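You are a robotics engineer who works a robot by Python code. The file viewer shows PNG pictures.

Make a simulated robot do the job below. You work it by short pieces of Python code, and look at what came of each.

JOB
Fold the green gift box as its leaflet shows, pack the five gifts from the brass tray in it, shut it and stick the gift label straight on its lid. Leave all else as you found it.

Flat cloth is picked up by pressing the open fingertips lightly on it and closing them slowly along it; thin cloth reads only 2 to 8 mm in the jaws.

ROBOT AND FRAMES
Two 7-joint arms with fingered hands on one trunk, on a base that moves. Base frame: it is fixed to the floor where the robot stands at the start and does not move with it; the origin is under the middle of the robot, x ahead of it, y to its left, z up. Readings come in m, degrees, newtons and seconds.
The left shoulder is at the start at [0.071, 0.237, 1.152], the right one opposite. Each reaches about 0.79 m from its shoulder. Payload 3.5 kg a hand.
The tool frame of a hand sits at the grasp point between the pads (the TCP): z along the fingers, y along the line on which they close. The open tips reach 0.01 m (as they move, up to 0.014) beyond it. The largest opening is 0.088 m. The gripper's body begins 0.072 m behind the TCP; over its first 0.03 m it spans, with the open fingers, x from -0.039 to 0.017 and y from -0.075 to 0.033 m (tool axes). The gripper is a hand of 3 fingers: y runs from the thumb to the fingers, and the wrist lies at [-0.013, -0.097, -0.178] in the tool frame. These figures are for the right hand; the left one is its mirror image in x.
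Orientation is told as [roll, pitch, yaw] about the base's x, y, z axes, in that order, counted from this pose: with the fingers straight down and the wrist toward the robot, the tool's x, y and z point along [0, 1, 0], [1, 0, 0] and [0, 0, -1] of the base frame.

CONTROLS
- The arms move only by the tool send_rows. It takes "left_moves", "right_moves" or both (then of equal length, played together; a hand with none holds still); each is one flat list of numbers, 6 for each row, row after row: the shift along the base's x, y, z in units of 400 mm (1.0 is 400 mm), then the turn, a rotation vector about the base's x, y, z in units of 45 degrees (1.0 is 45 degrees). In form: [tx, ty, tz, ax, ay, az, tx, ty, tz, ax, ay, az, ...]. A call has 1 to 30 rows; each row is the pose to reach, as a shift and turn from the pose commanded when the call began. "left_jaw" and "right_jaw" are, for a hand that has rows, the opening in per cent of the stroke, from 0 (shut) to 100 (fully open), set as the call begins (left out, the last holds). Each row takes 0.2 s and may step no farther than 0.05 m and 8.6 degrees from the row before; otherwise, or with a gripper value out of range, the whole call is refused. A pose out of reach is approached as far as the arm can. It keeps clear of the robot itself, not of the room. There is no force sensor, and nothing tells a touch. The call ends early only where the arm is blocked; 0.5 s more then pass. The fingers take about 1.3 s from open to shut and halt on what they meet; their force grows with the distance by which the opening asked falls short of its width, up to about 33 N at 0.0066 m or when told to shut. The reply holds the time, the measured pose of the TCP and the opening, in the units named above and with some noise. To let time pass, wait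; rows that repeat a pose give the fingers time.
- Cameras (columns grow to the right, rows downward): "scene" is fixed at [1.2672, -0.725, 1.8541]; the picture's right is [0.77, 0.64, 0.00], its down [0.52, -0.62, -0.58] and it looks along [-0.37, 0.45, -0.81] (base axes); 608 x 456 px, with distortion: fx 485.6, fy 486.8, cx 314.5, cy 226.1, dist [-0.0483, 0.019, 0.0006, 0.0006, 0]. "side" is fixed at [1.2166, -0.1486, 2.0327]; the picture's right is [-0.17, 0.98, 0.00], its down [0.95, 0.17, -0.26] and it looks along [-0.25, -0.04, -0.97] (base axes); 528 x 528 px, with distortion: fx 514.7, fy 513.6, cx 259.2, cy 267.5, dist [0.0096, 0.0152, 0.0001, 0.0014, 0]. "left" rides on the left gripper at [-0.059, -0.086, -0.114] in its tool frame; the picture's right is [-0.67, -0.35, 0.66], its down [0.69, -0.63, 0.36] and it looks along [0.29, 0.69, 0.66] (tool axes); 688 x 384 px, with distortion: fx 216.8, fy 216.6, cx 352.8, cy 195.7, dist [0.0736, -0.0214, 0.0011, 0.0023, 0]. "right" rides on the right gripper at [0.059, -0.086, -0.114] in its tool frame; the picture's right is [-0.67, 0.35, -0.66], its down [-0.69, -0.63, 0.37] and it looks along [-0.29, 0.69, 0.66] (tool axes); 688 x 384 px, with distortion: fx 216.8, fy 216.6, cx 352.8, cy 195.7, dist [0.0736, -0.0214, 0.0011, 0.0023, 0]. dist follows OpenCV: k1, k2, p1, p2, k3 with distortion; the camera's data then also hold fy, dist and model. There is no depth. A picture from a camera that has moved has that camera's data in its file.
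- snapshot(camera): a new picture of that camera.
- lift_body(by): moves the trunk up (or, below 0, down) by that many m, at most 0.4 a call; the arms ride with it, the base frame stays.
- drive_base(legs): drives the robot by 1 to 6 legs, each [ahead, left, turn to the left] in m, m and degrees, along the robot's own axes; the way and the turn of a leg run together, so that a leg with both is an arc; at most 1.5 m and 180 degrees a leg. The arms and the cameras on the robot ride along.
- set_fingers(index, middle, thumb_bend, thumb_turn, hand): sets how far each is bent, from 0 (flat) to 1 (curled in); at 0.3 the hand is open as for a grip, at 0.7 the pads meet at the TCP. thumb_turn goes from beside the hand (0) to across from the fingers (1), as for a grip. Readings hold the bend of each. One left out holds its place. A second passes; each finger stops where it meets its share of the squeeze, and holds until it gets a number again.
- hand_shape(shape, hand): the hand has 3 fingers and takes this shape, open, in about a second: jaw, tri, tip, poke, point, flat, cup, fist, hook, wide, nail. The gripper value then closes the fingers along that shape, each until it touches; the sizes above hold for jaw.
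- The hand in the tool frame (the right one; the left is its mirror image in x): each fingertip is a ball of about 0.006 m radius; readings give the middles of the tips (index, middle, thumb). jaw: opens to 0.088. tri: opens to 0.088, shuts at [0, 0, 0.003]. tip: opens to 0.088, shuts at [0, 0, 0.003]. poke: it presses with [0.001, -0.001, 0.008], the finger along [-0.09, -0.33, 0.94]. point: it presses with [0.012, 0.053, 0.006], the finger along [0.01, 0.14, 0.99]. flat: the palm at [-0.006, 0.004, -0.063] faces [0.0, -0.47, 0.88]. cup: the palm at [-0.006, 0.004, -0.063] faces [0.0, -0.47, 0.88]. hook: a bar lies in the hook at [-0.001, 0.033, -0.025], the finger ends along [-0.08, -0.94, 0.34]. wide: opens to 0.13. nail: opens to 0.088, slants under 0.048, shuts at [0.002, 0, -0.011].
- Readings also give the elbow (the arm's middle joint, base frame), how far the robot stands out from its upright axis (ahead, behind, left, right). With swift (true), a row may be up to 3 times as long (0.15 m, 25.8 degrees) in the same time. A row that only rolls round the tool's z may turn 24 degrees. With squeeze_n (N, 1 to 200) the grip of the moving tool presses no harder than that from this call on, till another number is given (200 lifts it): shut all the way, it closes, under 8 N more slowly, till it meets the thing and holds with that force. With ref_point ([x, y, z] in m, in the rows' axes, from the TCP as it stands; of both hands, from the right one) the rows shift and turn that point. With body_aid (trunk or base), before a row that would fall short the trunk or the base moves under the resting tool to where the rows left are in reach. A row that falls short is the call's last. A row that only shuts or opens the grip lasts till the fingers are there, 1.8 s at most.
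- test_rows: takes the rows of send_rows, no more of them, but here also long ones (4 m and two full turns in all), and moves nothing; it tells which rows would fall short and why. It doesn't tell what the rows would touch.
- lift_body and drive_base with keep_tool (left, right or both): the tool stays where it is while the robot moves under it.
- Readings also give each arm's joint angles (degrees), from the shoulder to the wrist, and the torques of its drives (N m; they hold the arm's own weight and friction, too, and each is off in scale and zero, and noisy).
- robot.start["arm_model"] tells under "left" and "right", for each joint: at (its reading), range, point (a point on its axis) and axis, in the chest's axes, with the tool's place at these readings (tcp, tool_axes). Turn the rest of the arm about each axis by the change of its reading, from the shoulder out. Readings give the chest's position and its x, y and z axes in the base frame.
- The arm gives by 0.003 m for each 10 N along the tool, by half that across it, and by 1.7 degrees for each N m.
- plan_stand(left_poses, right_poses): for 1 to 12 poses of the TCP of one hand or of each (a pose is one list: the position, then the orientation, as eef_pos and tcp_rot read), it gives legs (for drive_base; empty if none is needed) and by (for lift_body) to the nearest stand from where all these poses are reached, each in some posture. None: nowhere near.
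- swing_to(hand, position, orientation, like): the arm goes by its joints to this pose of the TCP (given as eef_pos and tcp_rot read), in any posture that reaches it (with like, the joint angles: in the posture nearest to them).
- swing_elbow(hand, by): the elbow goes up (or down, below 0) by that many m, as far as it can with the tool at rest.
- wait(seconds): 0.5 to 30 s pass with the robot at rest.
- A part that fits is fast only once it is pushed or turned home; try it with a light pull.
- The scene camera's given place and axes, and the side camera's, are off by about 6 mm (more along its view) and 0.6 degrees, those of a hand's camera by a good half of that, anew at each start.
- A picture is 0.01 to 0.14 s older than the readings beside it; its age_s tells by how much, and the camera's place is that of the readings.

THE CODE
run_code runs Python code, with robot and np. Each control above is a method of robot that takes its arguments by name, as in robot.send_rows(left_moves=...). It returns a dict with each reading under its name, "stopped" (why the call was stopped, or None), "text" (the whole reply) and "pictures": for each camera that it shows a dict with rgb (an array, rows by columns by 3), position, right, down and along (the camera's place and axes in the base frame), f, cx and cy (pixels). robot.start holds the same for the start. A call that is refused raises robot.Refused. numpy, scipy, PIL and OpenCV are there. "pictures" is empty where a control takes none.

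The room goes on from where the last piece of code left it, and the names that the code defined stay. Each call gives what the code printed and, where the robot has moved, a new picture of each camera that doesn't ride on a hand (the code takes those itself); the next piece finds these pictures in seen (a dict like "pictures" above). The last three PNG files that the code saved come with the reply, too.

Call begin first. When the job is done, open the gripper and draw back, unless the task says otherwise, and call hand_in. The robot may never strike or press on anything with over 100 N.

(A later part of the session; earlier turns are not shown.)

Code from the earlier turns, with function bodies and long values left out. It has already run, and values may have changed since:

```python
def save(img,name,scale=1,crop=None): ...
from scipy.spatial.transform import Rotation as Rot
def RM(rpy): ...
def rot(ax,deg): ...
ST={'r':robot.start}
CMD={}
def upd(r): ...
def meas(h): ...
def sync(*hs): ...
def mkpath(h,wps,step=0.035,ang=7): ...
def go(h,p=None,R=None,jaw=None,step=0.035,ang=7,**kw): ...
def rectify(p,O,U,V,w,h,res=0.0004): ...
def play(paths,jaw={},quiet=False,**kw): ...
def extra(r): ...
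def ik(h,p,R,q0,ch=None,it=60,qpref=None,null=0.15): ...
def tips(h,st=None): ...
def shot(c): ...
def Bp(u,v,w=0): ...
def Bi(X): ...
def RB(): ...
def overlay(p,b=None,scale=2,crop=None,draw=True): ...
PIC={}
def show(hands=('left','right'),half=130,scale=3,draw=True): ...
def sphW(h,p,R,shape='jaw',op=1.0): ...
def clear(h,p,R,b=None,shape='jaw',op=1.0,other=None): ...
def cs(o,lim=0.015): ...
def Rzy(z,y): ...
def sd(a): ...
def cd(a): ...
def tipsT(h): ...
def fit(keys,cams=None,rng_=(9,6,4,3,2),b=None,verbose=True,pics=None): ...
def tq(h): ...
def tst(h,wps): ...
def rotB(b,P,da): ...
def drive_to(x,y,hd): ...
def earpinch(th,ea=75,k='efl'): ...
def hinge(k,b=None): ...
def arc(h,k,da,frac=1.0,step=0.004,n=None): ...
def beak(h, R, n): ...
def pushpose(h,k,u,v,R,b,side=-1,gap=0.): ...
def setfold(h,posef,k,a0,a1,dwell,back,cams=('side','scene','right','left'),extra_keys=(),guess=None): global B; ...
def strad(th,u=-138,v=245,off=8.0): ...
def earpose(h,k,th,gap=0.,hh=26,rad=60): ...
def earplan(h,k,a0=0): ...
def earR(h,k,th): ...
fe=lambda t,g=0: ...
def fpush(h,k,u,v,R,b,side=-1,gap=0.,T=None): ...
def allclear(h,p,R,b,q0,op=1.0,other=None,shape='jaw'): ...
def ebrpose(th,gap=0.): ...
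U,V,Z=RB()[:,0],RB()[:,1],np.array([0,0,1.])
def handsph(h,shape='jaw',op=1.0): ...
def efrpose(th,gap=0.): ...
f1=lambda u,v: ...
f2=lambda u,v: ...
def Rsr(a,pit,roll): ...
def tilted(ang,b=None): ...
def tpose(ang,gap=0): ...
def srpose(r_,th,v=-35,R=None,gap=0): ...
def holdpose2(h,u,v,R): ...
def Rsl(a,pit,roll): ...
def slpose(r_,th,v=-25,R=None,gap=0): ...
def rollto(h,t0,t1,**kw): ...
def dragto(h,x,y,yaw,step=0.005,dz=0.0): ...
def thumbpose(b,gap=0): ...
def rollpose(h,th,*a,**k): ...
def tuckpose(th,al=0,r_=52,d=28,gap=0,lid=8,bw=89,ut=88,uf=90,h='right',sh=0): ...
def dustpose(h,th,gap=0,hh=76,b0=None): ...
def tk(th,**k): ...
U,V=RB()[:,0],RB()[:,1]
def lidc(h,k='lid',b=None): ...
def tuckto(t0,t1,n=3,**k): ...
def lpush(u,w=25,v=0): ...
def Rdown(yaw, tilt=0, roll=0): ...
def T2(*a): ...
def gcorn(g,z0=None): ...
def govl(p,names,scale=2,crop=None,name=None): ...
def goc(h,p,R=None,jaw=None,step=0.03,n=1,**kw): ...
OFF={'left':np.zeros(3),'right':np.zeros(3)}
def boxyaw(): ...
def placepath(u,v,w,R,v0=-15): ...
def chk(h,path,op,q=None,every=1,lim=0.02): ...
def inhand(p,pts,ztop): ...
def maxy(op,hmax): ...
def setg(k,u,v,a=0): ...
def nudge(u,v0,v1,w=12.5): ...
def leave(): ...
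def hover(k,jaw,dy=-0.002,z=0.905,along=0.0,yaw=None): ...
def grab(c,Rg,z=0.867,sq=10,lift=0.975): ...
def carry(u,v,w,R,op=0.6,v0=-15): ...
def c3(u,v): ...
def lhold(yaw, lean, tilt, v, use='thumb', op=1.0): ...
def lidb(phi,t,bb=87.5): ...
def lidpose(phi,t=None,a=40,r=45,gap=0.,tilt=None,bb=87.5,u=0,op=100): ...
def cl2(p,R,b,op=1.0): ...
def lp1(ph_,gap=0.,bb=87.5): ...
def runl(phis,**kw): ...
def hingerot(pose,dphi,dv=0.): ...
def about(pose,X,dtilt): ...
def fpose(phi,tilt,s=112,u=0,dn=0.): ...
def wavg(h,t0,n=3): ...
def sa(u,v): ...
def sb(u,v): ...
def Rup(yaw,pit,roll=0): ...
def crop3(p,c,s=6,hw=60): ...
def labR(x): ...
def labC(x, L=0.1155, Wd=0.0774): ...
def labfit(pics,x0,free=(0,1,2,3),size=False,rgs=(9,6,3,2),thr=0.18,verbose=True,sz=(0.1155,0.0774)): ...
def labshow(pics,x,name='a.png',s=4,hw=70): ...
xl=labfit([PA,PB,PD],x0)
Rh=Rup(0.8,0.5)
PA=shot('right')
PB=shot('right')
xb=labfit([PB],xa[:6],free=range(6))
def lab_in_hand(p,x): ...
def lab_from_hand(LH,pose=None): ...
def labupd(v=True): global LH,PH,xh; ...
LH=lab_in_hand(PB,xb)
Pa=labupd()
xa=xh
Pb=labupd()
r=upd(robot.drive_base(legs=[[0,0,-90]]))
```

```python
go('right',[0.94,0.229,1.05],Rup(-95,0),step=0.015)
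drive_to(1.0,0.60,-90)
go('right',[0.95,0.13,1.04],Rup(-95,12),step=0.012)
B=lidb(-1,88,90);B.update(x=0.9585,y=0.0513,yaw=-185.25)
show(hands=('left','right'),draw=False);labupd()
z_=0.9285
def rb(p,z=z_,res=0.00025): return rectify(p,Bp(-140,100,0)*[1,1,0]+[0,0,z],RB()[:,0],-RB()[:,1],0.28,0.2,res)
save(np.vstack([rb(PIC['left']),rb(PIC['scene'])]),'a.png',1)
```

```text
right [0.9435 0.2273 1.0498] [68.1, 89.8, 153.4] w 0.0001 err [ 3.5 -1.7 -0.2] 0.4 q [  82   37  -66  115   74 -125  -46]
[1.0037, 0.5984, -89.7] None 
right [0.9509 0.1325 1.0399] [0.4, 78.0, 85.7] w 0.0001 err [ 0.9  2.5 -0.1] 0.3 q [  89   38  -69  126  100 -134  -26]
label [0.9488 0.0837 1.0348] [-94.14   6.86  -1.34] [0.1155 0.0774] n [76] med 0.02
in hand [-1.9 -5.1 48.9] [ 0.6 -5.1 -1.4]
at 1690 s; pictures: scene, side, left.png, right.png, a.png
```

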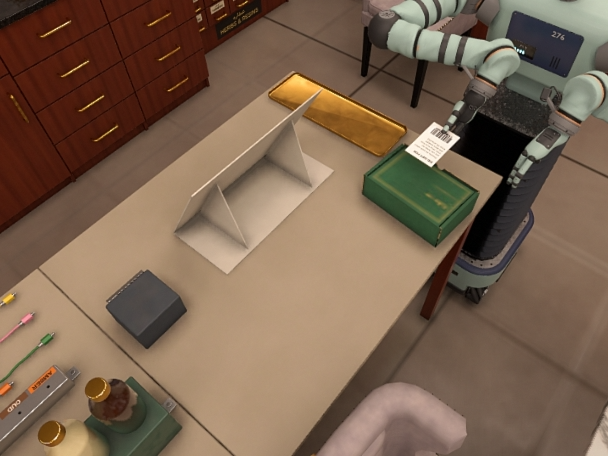

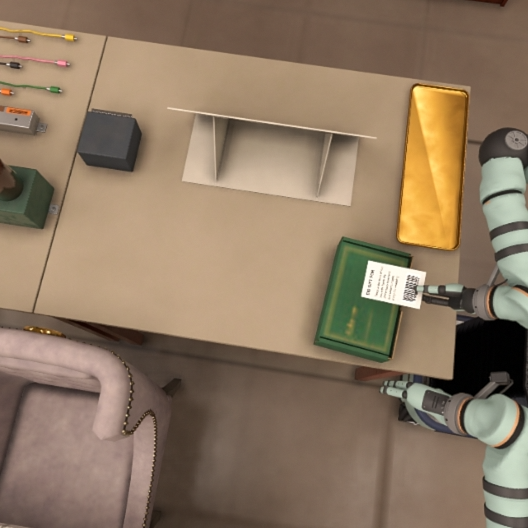

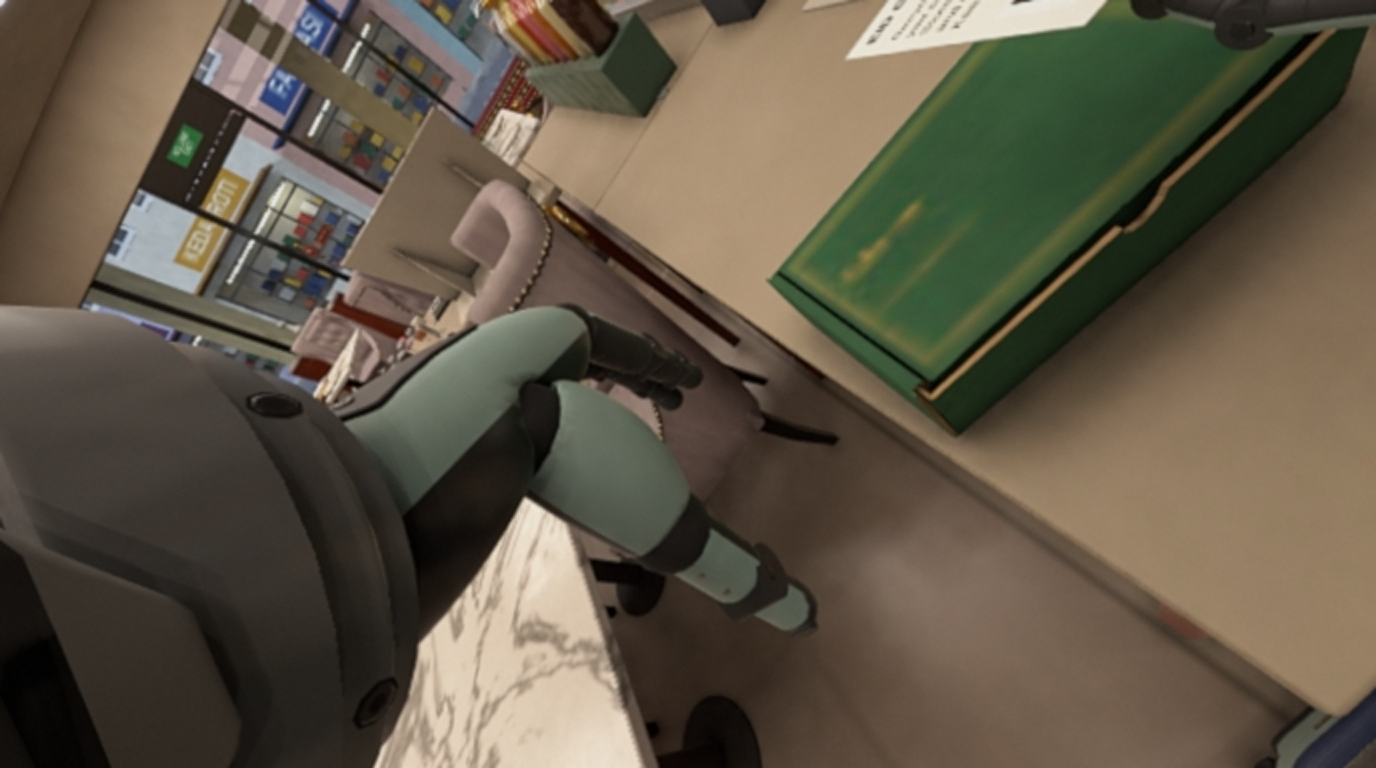

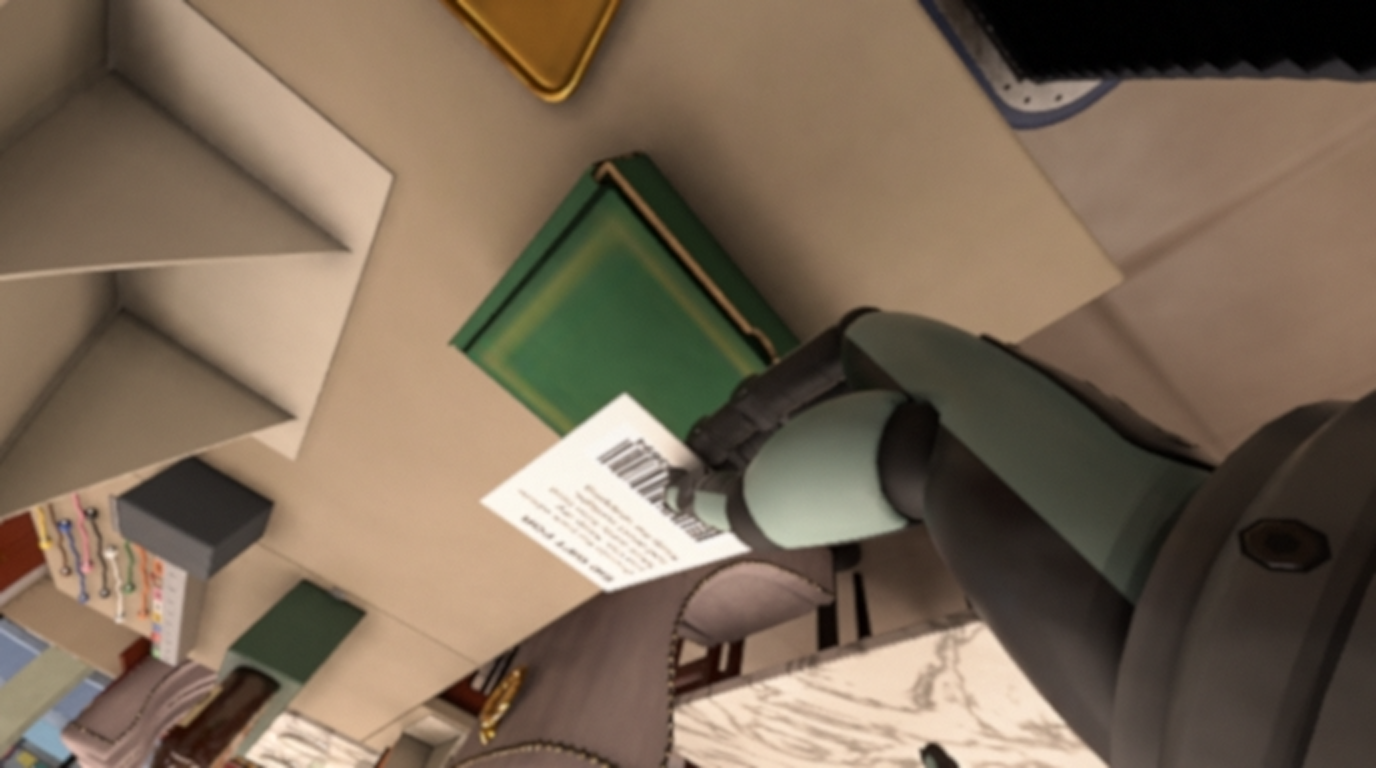

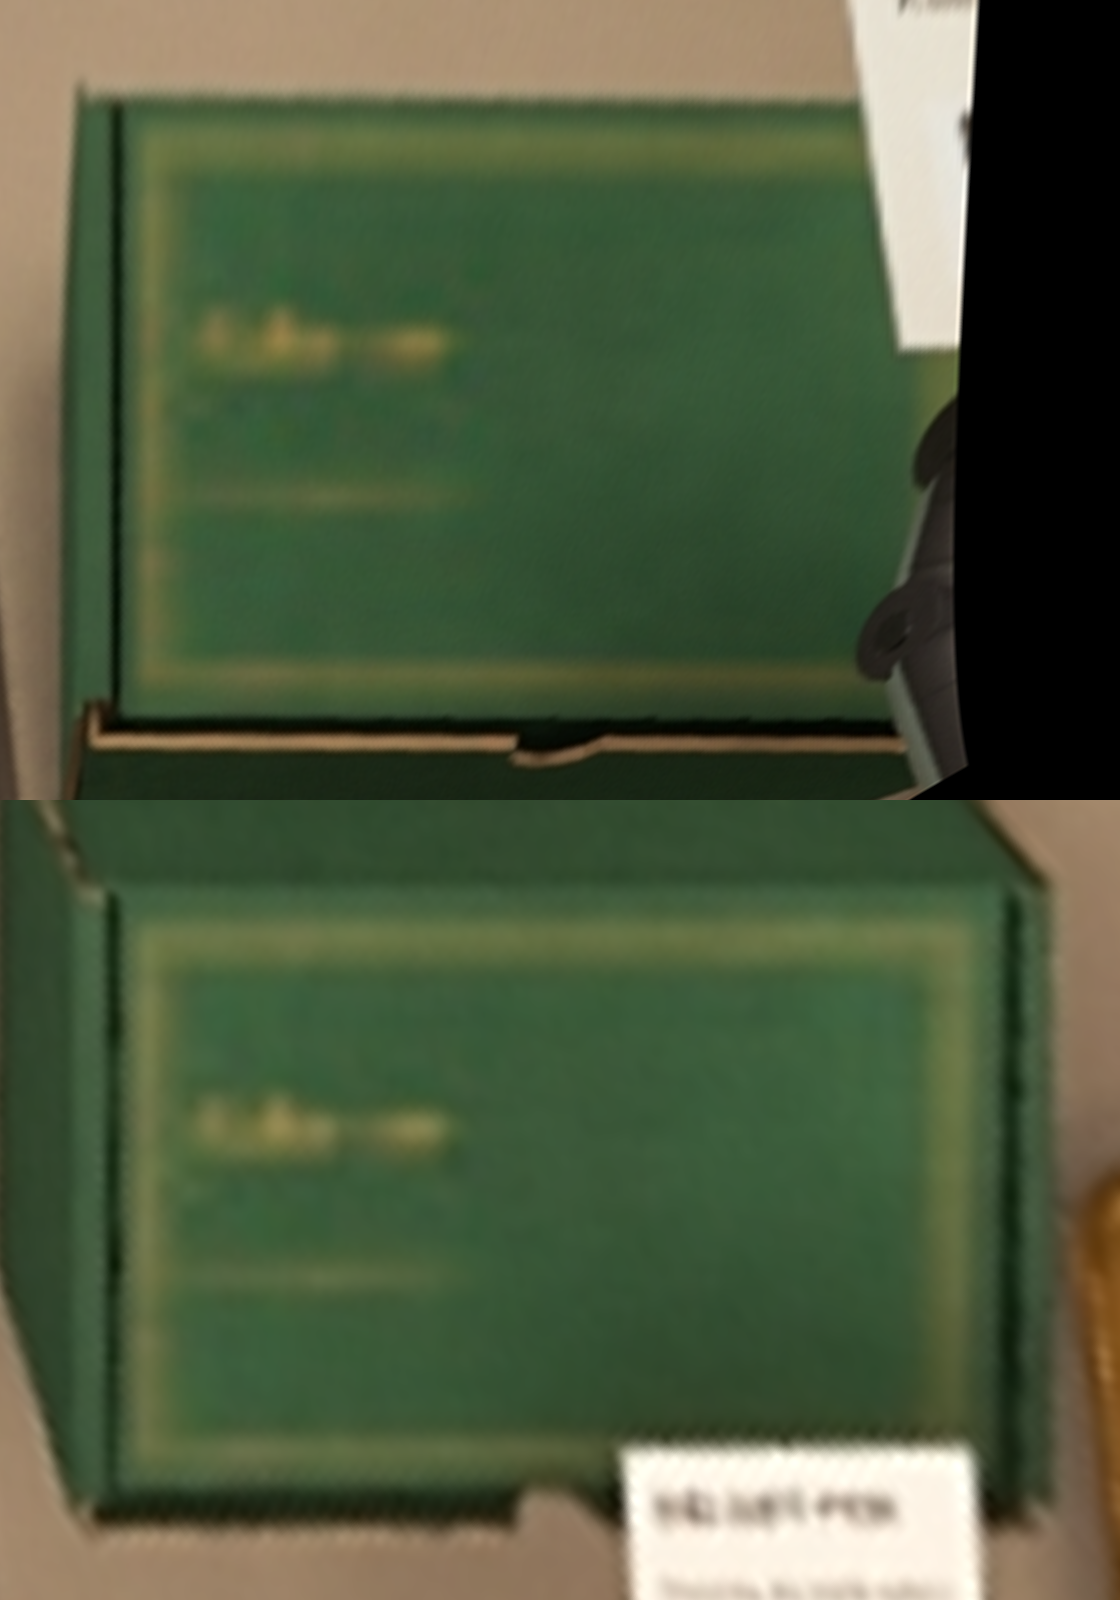

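```python
B=lidb(-1.6,88,90);B.update(x=0.9585,y=0.0513,yaw=-185.25)
LHs=[]
for i in range(4): labupd(False);LHs.append(LH)
LH=(np.mean([l[0] for l in LHs],0),Rot.from_matrix(np.array([l[1] for l in LHs])).mean().as_matrix());print(LH[0])
def labpose(pit,hgt=0.,u=21,vfar=58.,dyaw=0.,droll=0.):
    Rl=rot('z',boxyaw()+dyaw)@rot('y',pit)@rot('x',droll);c=Bp(u,vfar,77.2+hgt)-Rl[:,0]*0.1151/2
    RT=Rl@LH[1].T;return c-RT@LH[0],RT
for pit in (11,13,15,17):
    p,R=labpose(pit);q,e,_=ik('right',p,R,np.array(ST['r']['right_joint angles']),None,it=40,null=0.02)
    print(pit,np.round(Bi(p),1),cs(clear('right',p,R,B,'jaw',0.0),0.03),np.round(q),round(e,4))
pR,RR=labpose(15);oth=sphW('right',pR,RR,'jaw',0.0)
def lpin(yaw,tilt,lean,op,u=21,v=52,w=78.8):
    y=np.array([cd(yaw),sd(yaw),0]);z=-Z*cd(tilt)+y*sd(tilt);Rb=Rot.from_rotvec(np.radians(-lean)*y).as_matrix()@Rzy(z,y);R=RB()@Rb
    T=np.array([[-0.005,0.006+0.044*op,0.003],[0.009,0.006+0.044*op,0.003]]);T=T[np.argmin((T@R.T)[:,2])]
    return Bp(u,v,w+6)-R@T,R
for yaw in (20,40,60):
    for lean in (-15,0,15):
        p,R=lpin(yaw,-10,lean,0.6);q,e,_=ik('left',p,R,np.array(ST['r']['left_joint angles']),None,it=80,null=0.05)
        print(yaw,lean,np.round(Bi(p)),cs(clear('left',p,R,B,'jaw',0.6,oth),0.08),np.round(q),round(e,4))
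```

```text
in hand [-1.8 -5.2 48.8] [ 0.5 -5.2 -1.5]
in hand [-1.9 -5.  49.1] [ 0.6 -5.2 -1.3]
in hand [-1.8 -5.2 48.7] [ 0.5 -5.1 -1.4]
in hand [-1.9 -5.1 48.9] [ 0.5 -5.1 -1.3]
[-0.0018 -0.0052  0.0489]
11 [ 22.4 -46.9  96.8] {'f': 3, 'lid': 8, 't': 8} [  75.   37.  -70.  117.   79. -119.  -43.] 0.0
13 [ 22.4 -46.1 100.4] {'f': 8, 'lid': 12, 't': 12} [  76.   37.  -69.  116.   82. -119.  -44.] 0.0
15 [ 22.4 -45.3 104.1] {'f': 12, 'lid': 17, 't': 17} [  77.   37.  -68.  116.   85. -118.  -45.] 0.0
17 [ 22.4 -44.3 107.6] {'f': 17, 'lid': 21, 't': 21} [  78.   38.  -68.  115.   88. -118.  -46.] 0.0
20 -15 [-9. 44. 94.] {'base': 78, 'b': 12, 'lid': 3, 'dr': 75, 'ebl': 77, 'sl': 79, 'pl': 71, 'il': 71, 'dl': 67, 'hand': 45} [ 78.  17. -48.  66.  84. -87.   2.] 0.0
20 0 [-10.  46.  93.] {'base': 78, 'b': 9, 'lid': 3, 'dr': 77, 'ebl': 75, 'sl': 78, 'pl': 70, 'il': 70, 'dl': 65, 'hand': 79} [ 82.   9. -35.  46.  94. -97.  -6.] 0.0
20 15 [-6. 35. 95.] {'base': 78, 'b': 20, 'lid': 3, 'dr': 76, 'ebl': 80, 'pl': 74, 'il': 74, 'dl': 70, 'hand': 69} [  94.    0.  -10.   10.   87. -103.  -19.] 0.0045
40 -15 [-5. 34. 94.] {'base': 78, 'b': 14, 'lid': 3, 'pr': 80, 'ir': 80, 'dr': 75, 'dl': 77, 'hand': 15} [ 79.  17. -52.  71.  76. -92.  31.] 0.0
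40 0 [-6. 36. 93.] {'base': 78, 'b': 11, 'lid': 3, 'dr': 78, 'pl': 79, 'il': 79, 'dl': 75, 'hand': 48} [ 79.  15. -44.  60.  89. -92.  22.] 0.0
40 15 [ 1. 27. 95.] {'base': 78, 'b': 20, 'lid': 3, 't': 79, 'pr': 78, 'ir': 78, 'dr': 73, 'hand': 50} [ 79.  11. -35.  49.  98. -97.  18.] 0.0
60 -15 [ 3. 26. 94.] {'base': 78, 'f': 76, 'b': 16, 'lid': 3, 't': 70, 'dr': 75, 'hand': 16} [  82.   13.  -54.   70.   73. -101.   57.] 0.0
60 0 [ 1. 27. 93.] {'base': 78, 'f': 77, 'b': 14, 'lid': 3, 't': 71, 'dr': 80, 'hand': 37} [ 79.  17. -50.  68.  82. -93.  51.] 0.0
60 15 [11. 22. 95.] {'base': 78, 'f': 73, 'b': 20, 'lid': 3, 't': 67, 'ebr': 80, 'pr': 75, 'ir': 75, 'dr': 70, 'hand': 30} [ 77.  17. -44.  65.  91. -88.  45.] 0.0
at 1690 s; pictures: none, as the robot has not moved
```

```python
OFF['right']=np.zeros(3)
p,R=labpose(12.5,35);go('right',p,R,step=0.012)
p,R=labpose(12.5,8);goc('right',p,R,step=0.006)
def labrep(x,nm):
    C=labC(x,0.1151,0.077);c=np.array([Bi(k) for k in C]);print(nm,'yaw err %.2f'%(x[3]-boxyaw()),'pit %.1f roll %.1f'%(x[4],x[5]),'far edge',np.round(c[2],1),np.round(c[3],1),'near',np.round(c[:2].mean(0),1))
def labmeas(x0=None,hand=True):
    x0=lab_from_hand(LH) if x0 is None else x0
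    for c in ('side','scene','left','right'): PIC[c]=shot(c)
    xf=labfit([PIC['side'],PIC['scene']],x0,free=range(6),rgs=(4,3,2),sz=(0.1151,0.077));labrep(xf,'fixed')
    if hand: xr=labfit([PIC['right']],x0,free=range(6),sz=(0.1151,0.077));labrep(xr,'right')
    return xf
xf=labmeas()
Bf=fit(['pose'],cams=('side','scene'),rng_=(3,2));Br=fit(['pose','z'],cams=('right',),rng_=(5,3,2))
save(np.vstack([rb(PIC['side'],0.937),rb(PIC['right'],0.9285)]),'a.png',1);save(overlay(PIC['right'],None,2,None,True),'b.png')
```

```text
right [0.9415 0.1015 0.9881] [-4.1, 72.4, 80.1] w 0.0001 err [1.  2.  1.1] 0.1 q [  78   37  -65  119   90 -127  -40]
right at [0.9402 0.1001 0.9597] e [-0.3  0.6 -0.3] w 0.0001 q [  73   36  -65  118   83 -125  -42]
label [0.9377 0.0531 0.9491] [-94.86  12.63   0.34] [0.1151 0.077 ] n [92, 90] med 0.02
fixed yaw err 0.39 pit 12.6 roll 0.3 far edge [-18.   56.1  84.2] [59.  56.5 83.8] near [ 21.3 -56.  109.2]
label [0.9374 0.0535 0.9511] [-95.1   12.18   0.68] [0.1151 0.077 ] n [76] med 0.01
right yaw err 0.15 pit 12.2 roll 0.7 far edge [-17.5  56.   86.9] [59.5 56.  86. ] near [ 21.3 -56.5 110.8]
fit x 0.9572(±0.2), y 0.0516(±0.2), yaw -185.3(±0.1)
fit x 0.9567(±0.3), y 0.0517(±0.4), yaw -185.4(±0.2), z 0.8536(±0.4)
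at 1694 s; pictures: scene, side, a.png, b.png
```

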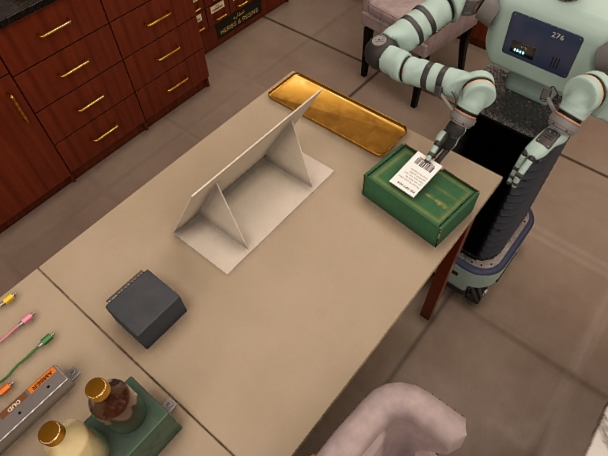

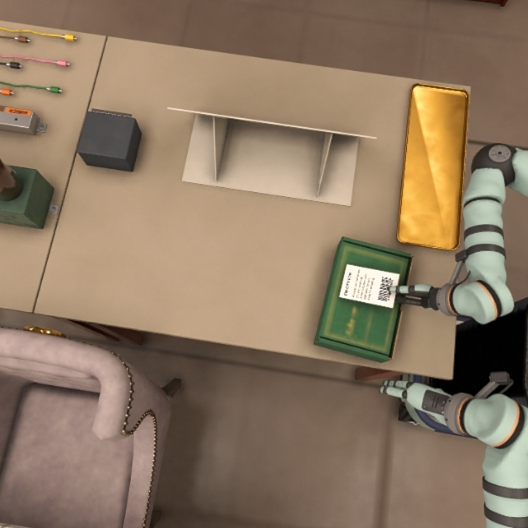

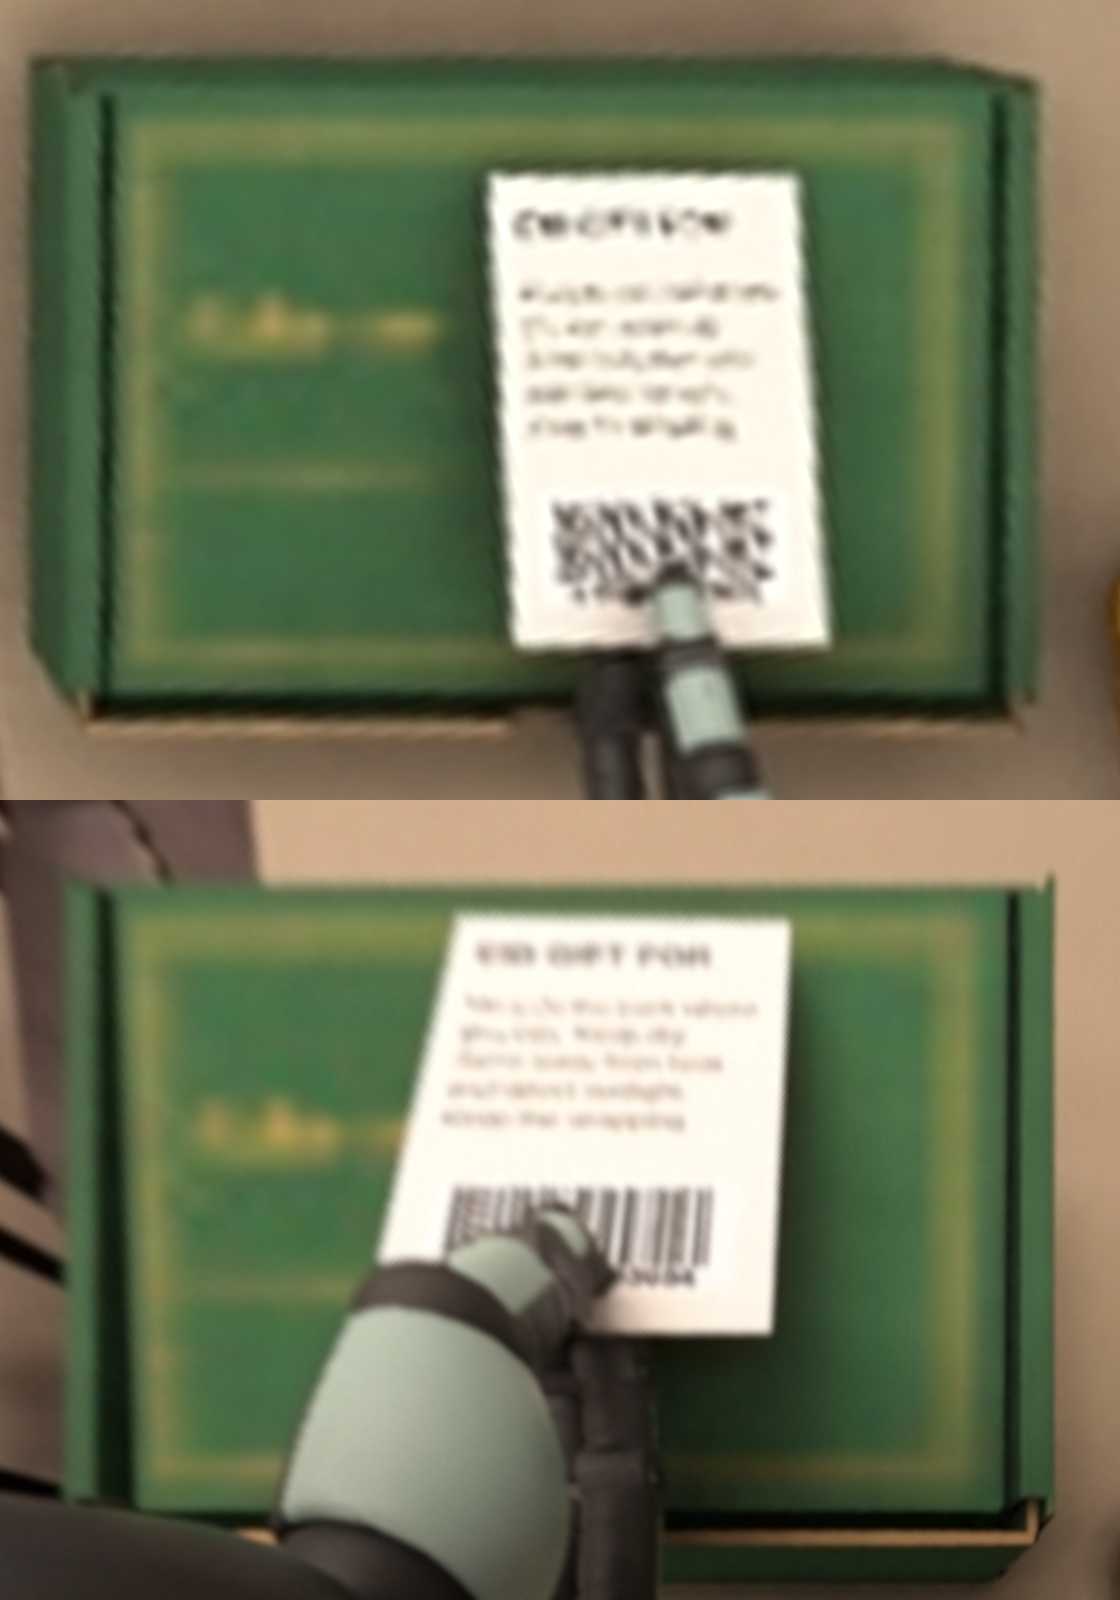

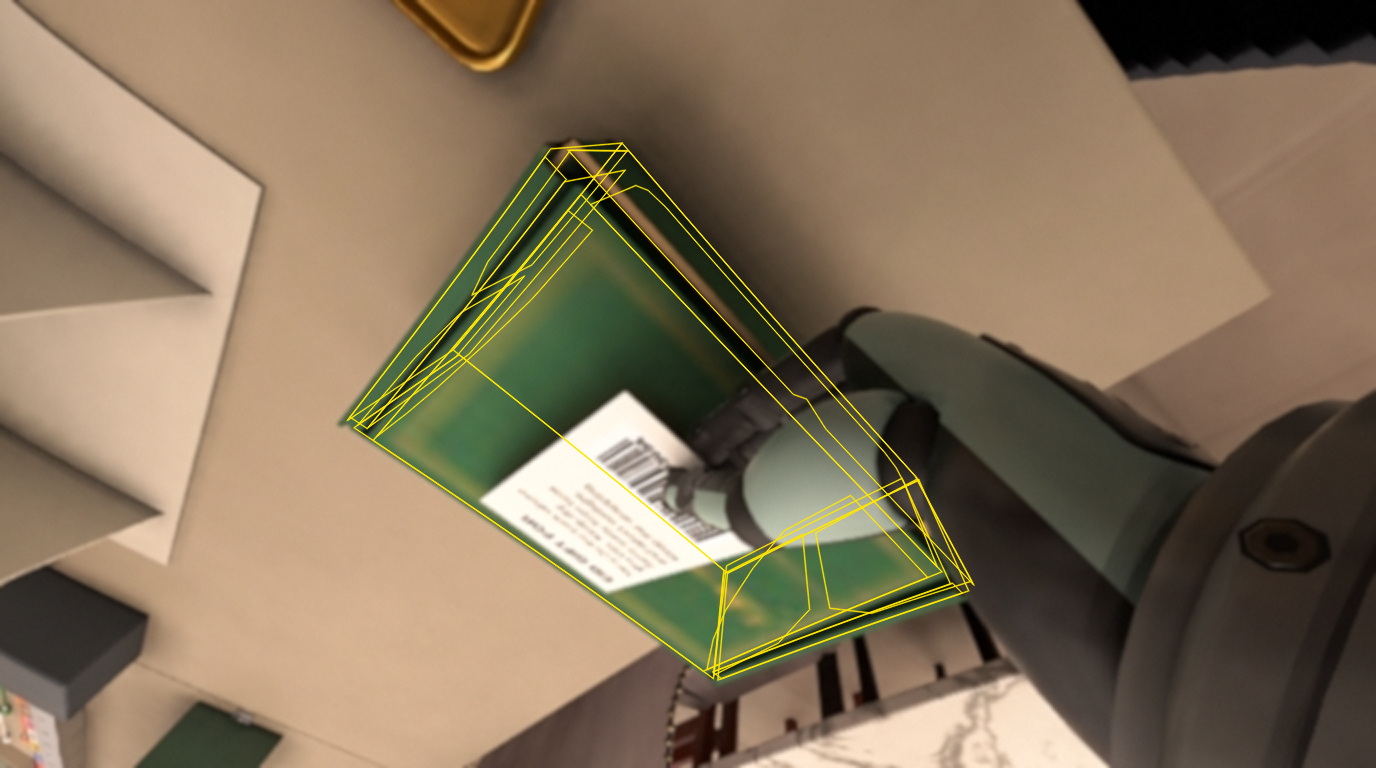

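```python
def lp(h_,pit=12.5): return labpose(pit,h_,u=22,vfar=60,dyaw=-0.35,droll=-0.4)
goc('right',*lp(4),step=0.003)
pl_,Rl_=lpin(28,-10,-8,0.6,u=21.5,v=51,w=78.8)
oth=sphW('right',*meas('right'),'jaw',0.0)
wps=[(pl_+Z*0.08-U*0.10-V*0.02,Rl_),(pl_+Z*0.04,Rl_),(pl_+Z*0.02,Rl_)]
path=mkpath('left',wps,0.025);q=np.array(ST['r']['left_joint angles'])
for p,R in path[::2]+path[-1:]:
    q,e,_=ik('left',p,R,q,None,it=25,null=0.02);print(np.round(Bi(p)),cs(clear('left',p,R,B,'jaw',0.6,oth),0.08),np.round(q),round(e,3))
tst('left',wps+[(pl_,Rl_)])
```

```text
right at [0.9397 0.0978 0.9563] e [-0.2  0.3  0.3] w 0.0001 q [  73   36  -66  117   82 -125  -42]
[-180.  -90.  186.] {} [  75.   62.  -49.  123.   95. -102.   89.] 0.0
[-162.  -64.  183.] {} [ 76.  57. -49. 115.  95. -98.  71.] 0.0
[-143.  -38.  180.] {} [ 77.  51. -49. 105.  98. -95.  52.] 0.0
[-125.  -12.  177.] {} [ 80.  45. -49.  94. 102. -94.  34.] 0.0
[-107.   14.  174.] {} [ 82.  38. -49.  81. 106. -96.  16.] 0.0
[-67.  24. 158.] {'b': 74, 'lid': 68} [ 84.  31. -50.  75. 102. -94.  15.] 0.0
[-28.  34. 142.] {'b': 56, 'lid': 52, 'hand': 63} [ 85.  23. -51.  68.  97. -91.  14.] 0.0
[ -8.  40. 114.] {'b': 28, 'lid': 23, 'dl': 78, 'hand': 52} [ 84.  19. -51.  63.  93. -88.  12.] 0.0
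[ -8.  40. 114.] {'b': 28, 'lid': 23, 'dl': 78, 'hand': 52} [ 83.  18. -50.  63.  92. -89.  12.] 0.0
every row is in reach
at 1694 s; pictures: scene, side
```

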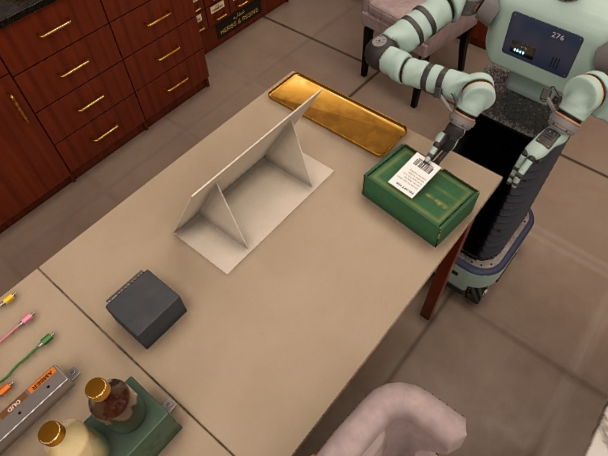

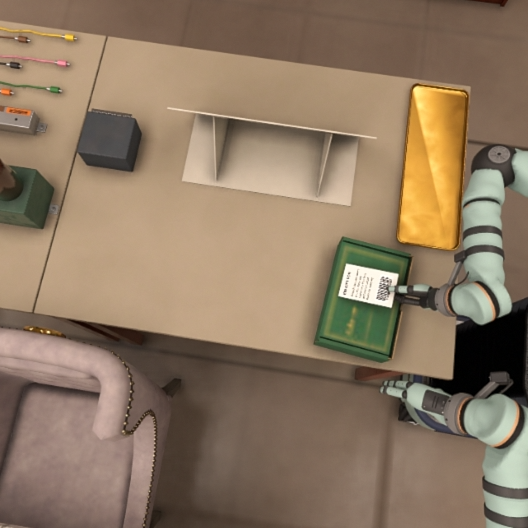

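```python
xf=labmeas()
OFF['left']=np.zeros(3)
play({'left':path},{'left':60})
goc('left',pl_+Z*0.012,Rl_,step=0.004,n=2)
print([np.round(Bi(t),1) for t in tips('left')],tipsT('left'))
PL=shot('left');xl=labfit([PL],xf[:6],free=range(6),sz=(0.1151,0.077));labrep(xl,'left')
Bl=dict(B);PIC['left']=PL;Bl=fit(['pose','z'],cams=('left',),rng_=(5,3,2))
save(PL['rgb'],'a.png',2);save(shot('right')['rgb'],'b.png',2)
```

```text
label [0.9358 0.0515 0.9454] [-95.36  12.15   0.23] [0.1151 0.077 ] n [93, 90] med 0.01
fixed yaw err -0.11 pit 12.2 roll 0.2 far edge [-15.8  58.3  80.9] [61.2 58.1 80.6] near [ 22.5 -54.3 105. ]
label [0.9345 0.0518 0.9467] [-95.72  12.03   0.33] [0.1151 0.077 ] n [76] med 0.03
right yaw err -0.47 pit 12.0 roll 0.3 far edge [-14.1  58.4  82.4] [62.9 57.6 82. ] near [ 23.4 -54.6 106.2]
left [0.9613 0.0149 0.9666] [8.2, 9.7, -155.6] w 0.0535 err [-1.5  3.7  0.1] 0.3 q [ 82  19 -49  66  92 -90  14]
left at [0.9631 0.0105 0.9596] e [ 0.3 -0.7  1.1] w 0.0535 q [ 82  19 -49  65  91 -89  12]
[array([21.5, 52.3, 96.2]), array([15.2, 63.9, 99.7]), array([-36.9,  24.2, 109.5])] [[-0.005   0.0333  0.0047]
 [ 0.0086  0.0329  0.0031]
 [-0.0002 -0.0327  0.0032]]
label [0.9345 0.0513 0.9455] [-95.5   11.57   0.03] [0.1151 0.077 ] n [79] med 0.01
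left yaw err -0.25 pit 11.6 roll 0.0 far edge [-14.3  58.8  81.4] [62.7 58.4 81.4] near [ 23.7 -54.2 104.5]
fit x 0.9573(±0.8), y 0.0532(±0.2), yaw -185.2(±0.2), z 0.8545(±0.7)
at 1700 s; pictures: scene, side, a.png, b.png
```

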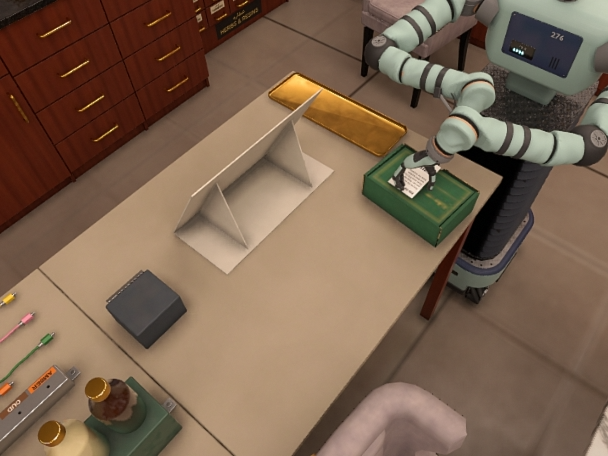

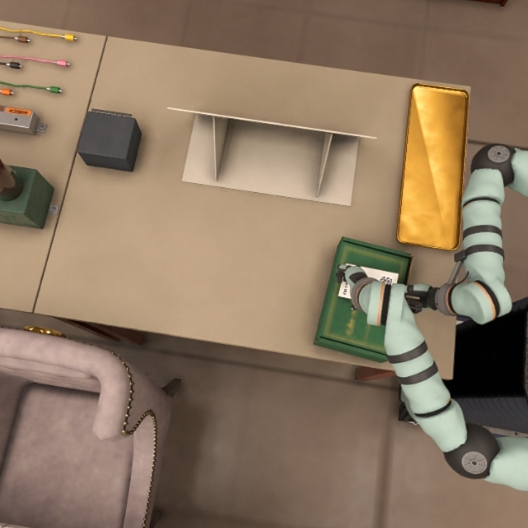

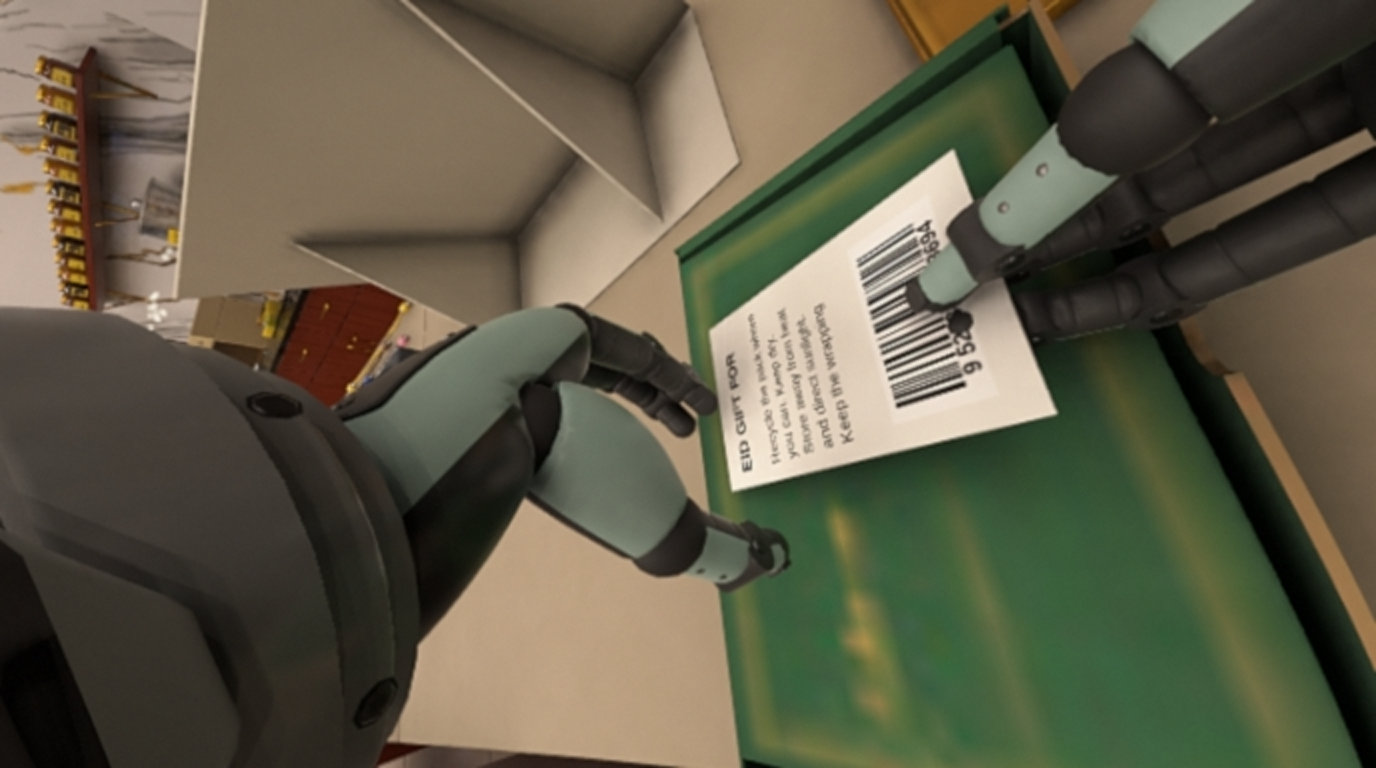

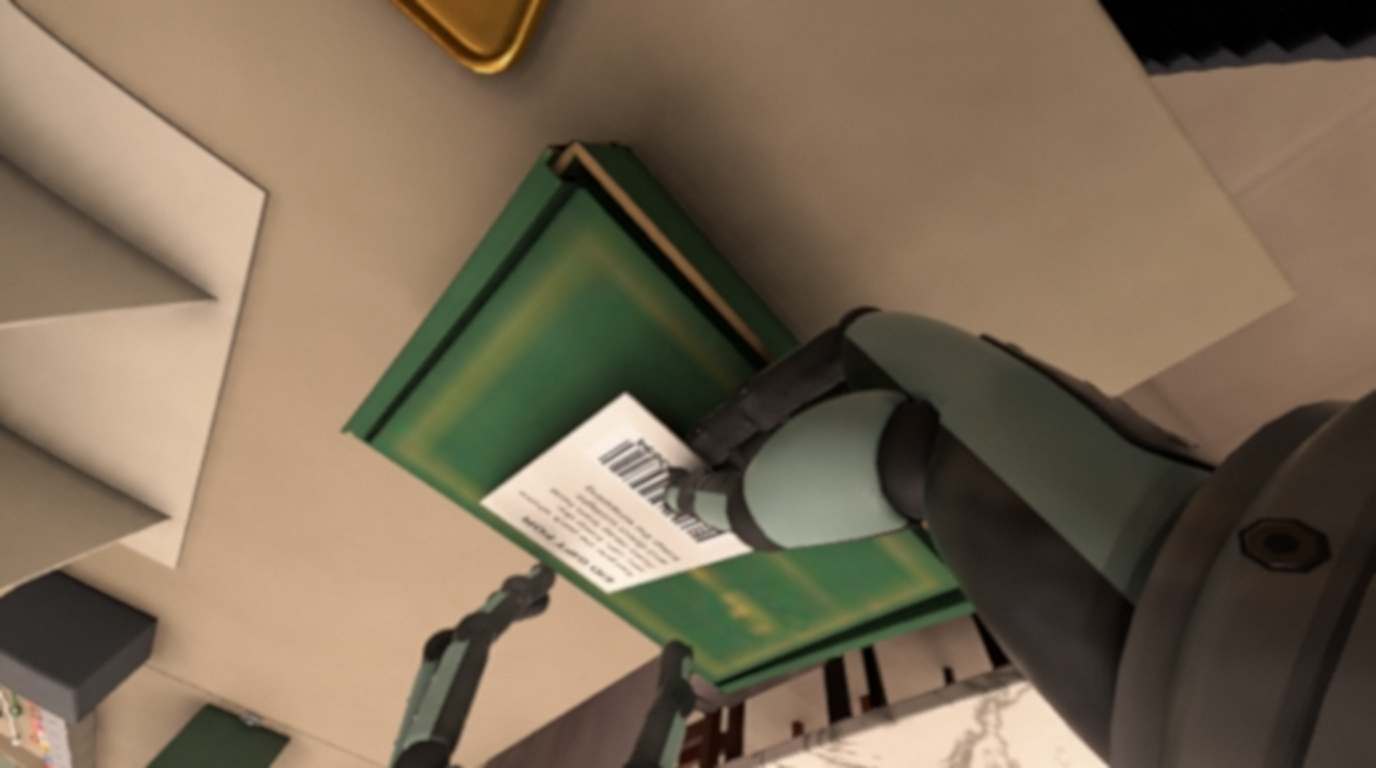

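```python
cR=CMD['right']
go('right',cR[0]-Z*0.0038-U*0.0007,step=0.001,quiet=True)
def leftlab(x0,v=True,free=range(6)):
    global PL
    PL=shot('left');x=labfit([PL],x0[:6],free=free,sz=(0.1151,0.077),verbose=False)
    if v: labrep(x,'left')
    return x
xl=leftlab(xl-np.array([0,0,0.003,0,0,0,0,0]))
cL=CMD['left'][0]-V*0.0015+U*0.0005
go('left',cL-Z*0.007,step=0.002,quiet=True);upd(robot.wait(seconds=0.5));tauL=np.mean([tq('left')],0)
for d in (9.5,11,12.5,14,15.5):
    go('left',cL-Z*d*1e-3,step=0.001,quiet=True);f_=RB().T@wavg('left',tauL,2);print(d,np.round(f_,1),np.round(Bi(tips('left')[0]),1))
    if f_[2]<-3.5: break
xl=leftlab(xl);save(PL['rgb'],'a.png',2);save(shot('right')['rgb'],'b.png',2)
```

```text
left yaw err -0.18 pit 11.4 roll 0.1 far edge [-15.3  58.5  78.4] [61.7 58.2 78.3] near [ 22.9 -54.5 101.1]
9.5 [-0.1  0.  -0.3] [21.8 50.2 85.7]
11 [ 0.1  0.3 -0.2] [23.1 50.2 85.9]
12.5 [-0.4 -0.5  0.1] [21.2 50.7 83.8]
14 [-0.7 -1.2 -2. ] [23.4 49.6 85.5]
15.5 [-0.3 -0.4 -3.9] [22.9 50.1 84.8]
left yaw err -0.13 pit 12.6 roll -0.1 far edge [-15.2  59.5  75.4] [61.8 59.3 75.6] near [ 23.  -52.9 100.6]
at 1711 s; pictures: scene, side, a.png, b.png
```

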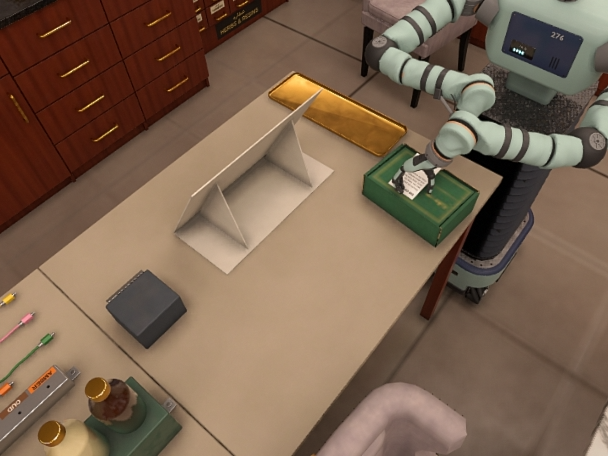

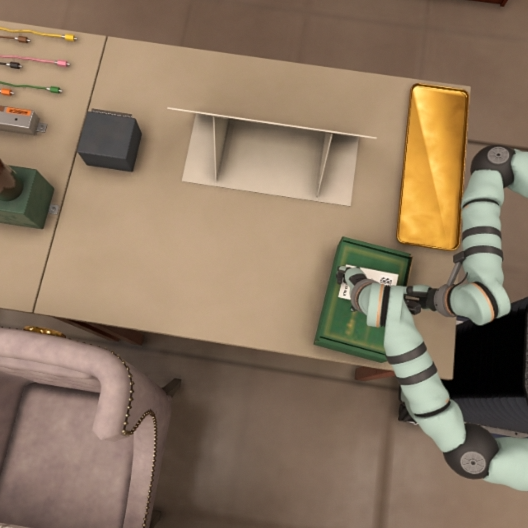

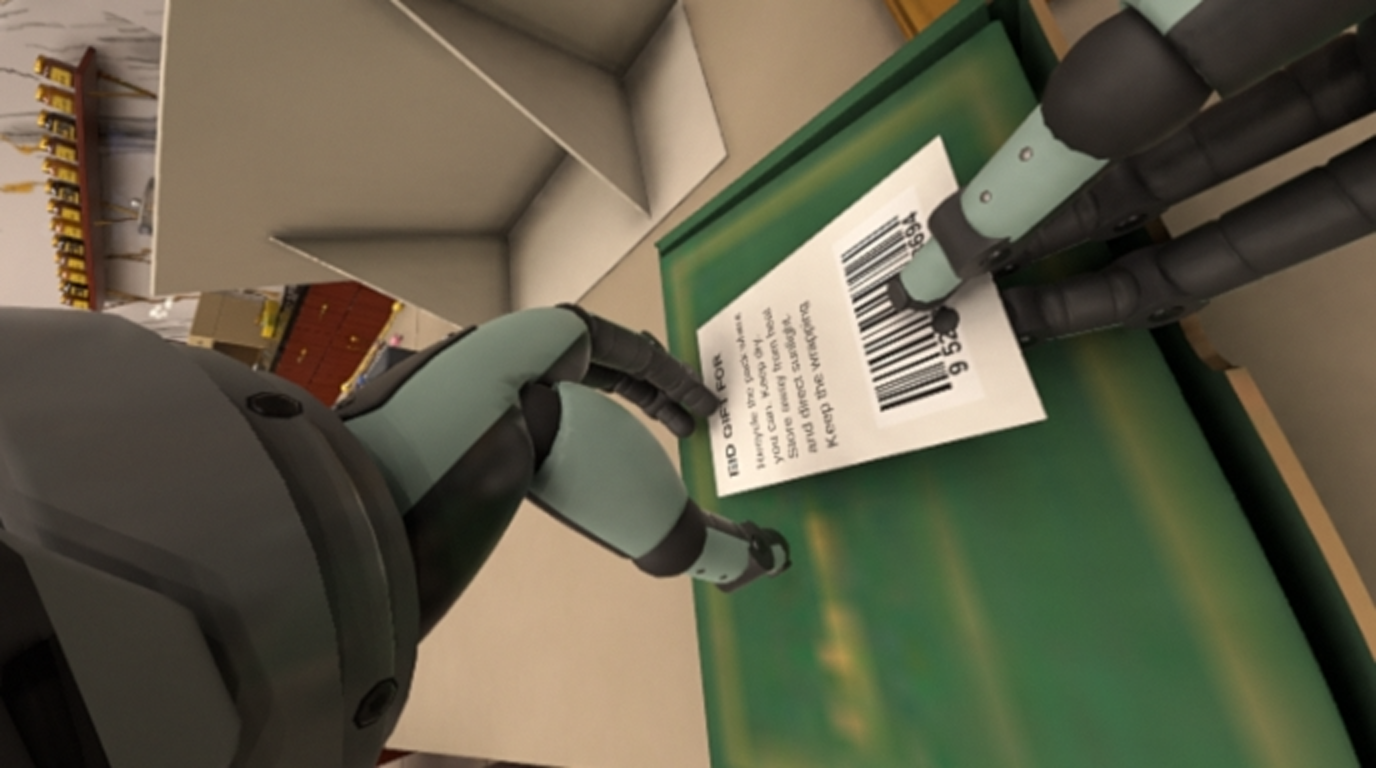

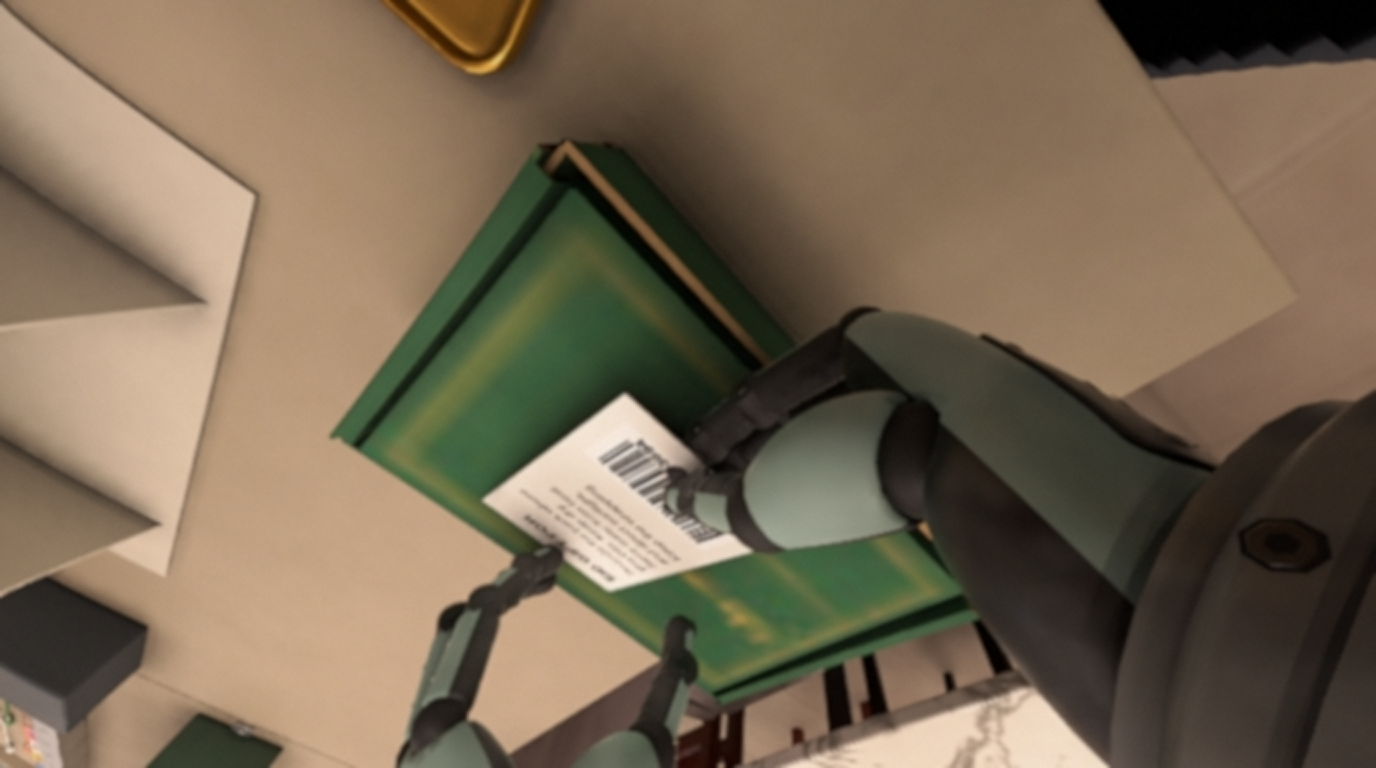

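```python
go('left',cL-Z*0.0165,step=0.001,quiet=True)
cR=CMD['right'];pm,Rm_=meas('right')
for s_ in (0,6,12,18,24,30):
    print(s_,[ (dz,min(round(v*1000) for k,v in clear('right',pm-V*s_*1e-3-Z*dz*1e-3,Rm_,B,'jaw',0.12).items())) for dz in (0,3,6,9)])
go('right',None,None,jaw=12);print(tipsT('right'),RB().T@wavg('left',tauL,2))
xl=leftlab(xl);save(PL['rgb'],'a.png',2);save(shot('right')['rgb'],'b.png',2)
```

```text
0 [(0, 4), (3, 1), (6, -2), (9, -5)]
6 [(0, 4), (3, 1), (6, -2), (9, -5)]
12 [(0, 4), (3, 1), (6, -2), (9, -5)]
18 [(0, 5), (3, 2), (6, -1), (9, -3)]
24 [(0, 5), (3, 2), (6, -1), (9, -3)]
30 [(0, 6), (3, 3), (6, 0), (9, -3)]
right [0.9399 0.0963 0.9559] [-3.2, 72.1, 80.3] w 0.0088 err [ 0.5 -0.2  5.3] 0.5 q [  73   35  -65  116   83 -125  -43]
[[ 0.0051  0.0106  0.003 ]
 [-0.0092  0.0104  0.0027]
 [-0.0004 -0.0107  0.003 ]] [-0.1356 -1.3073 -6.3485]
left yaw err -0.12 pit 12.0 roll 0.0 far edge [-15.9  57.7  74.8] [61.1 57.5 74.8] near [ 22.3 -55.   98.7]
at 1714 s; pictures: scene, side, a.png, b.png
```

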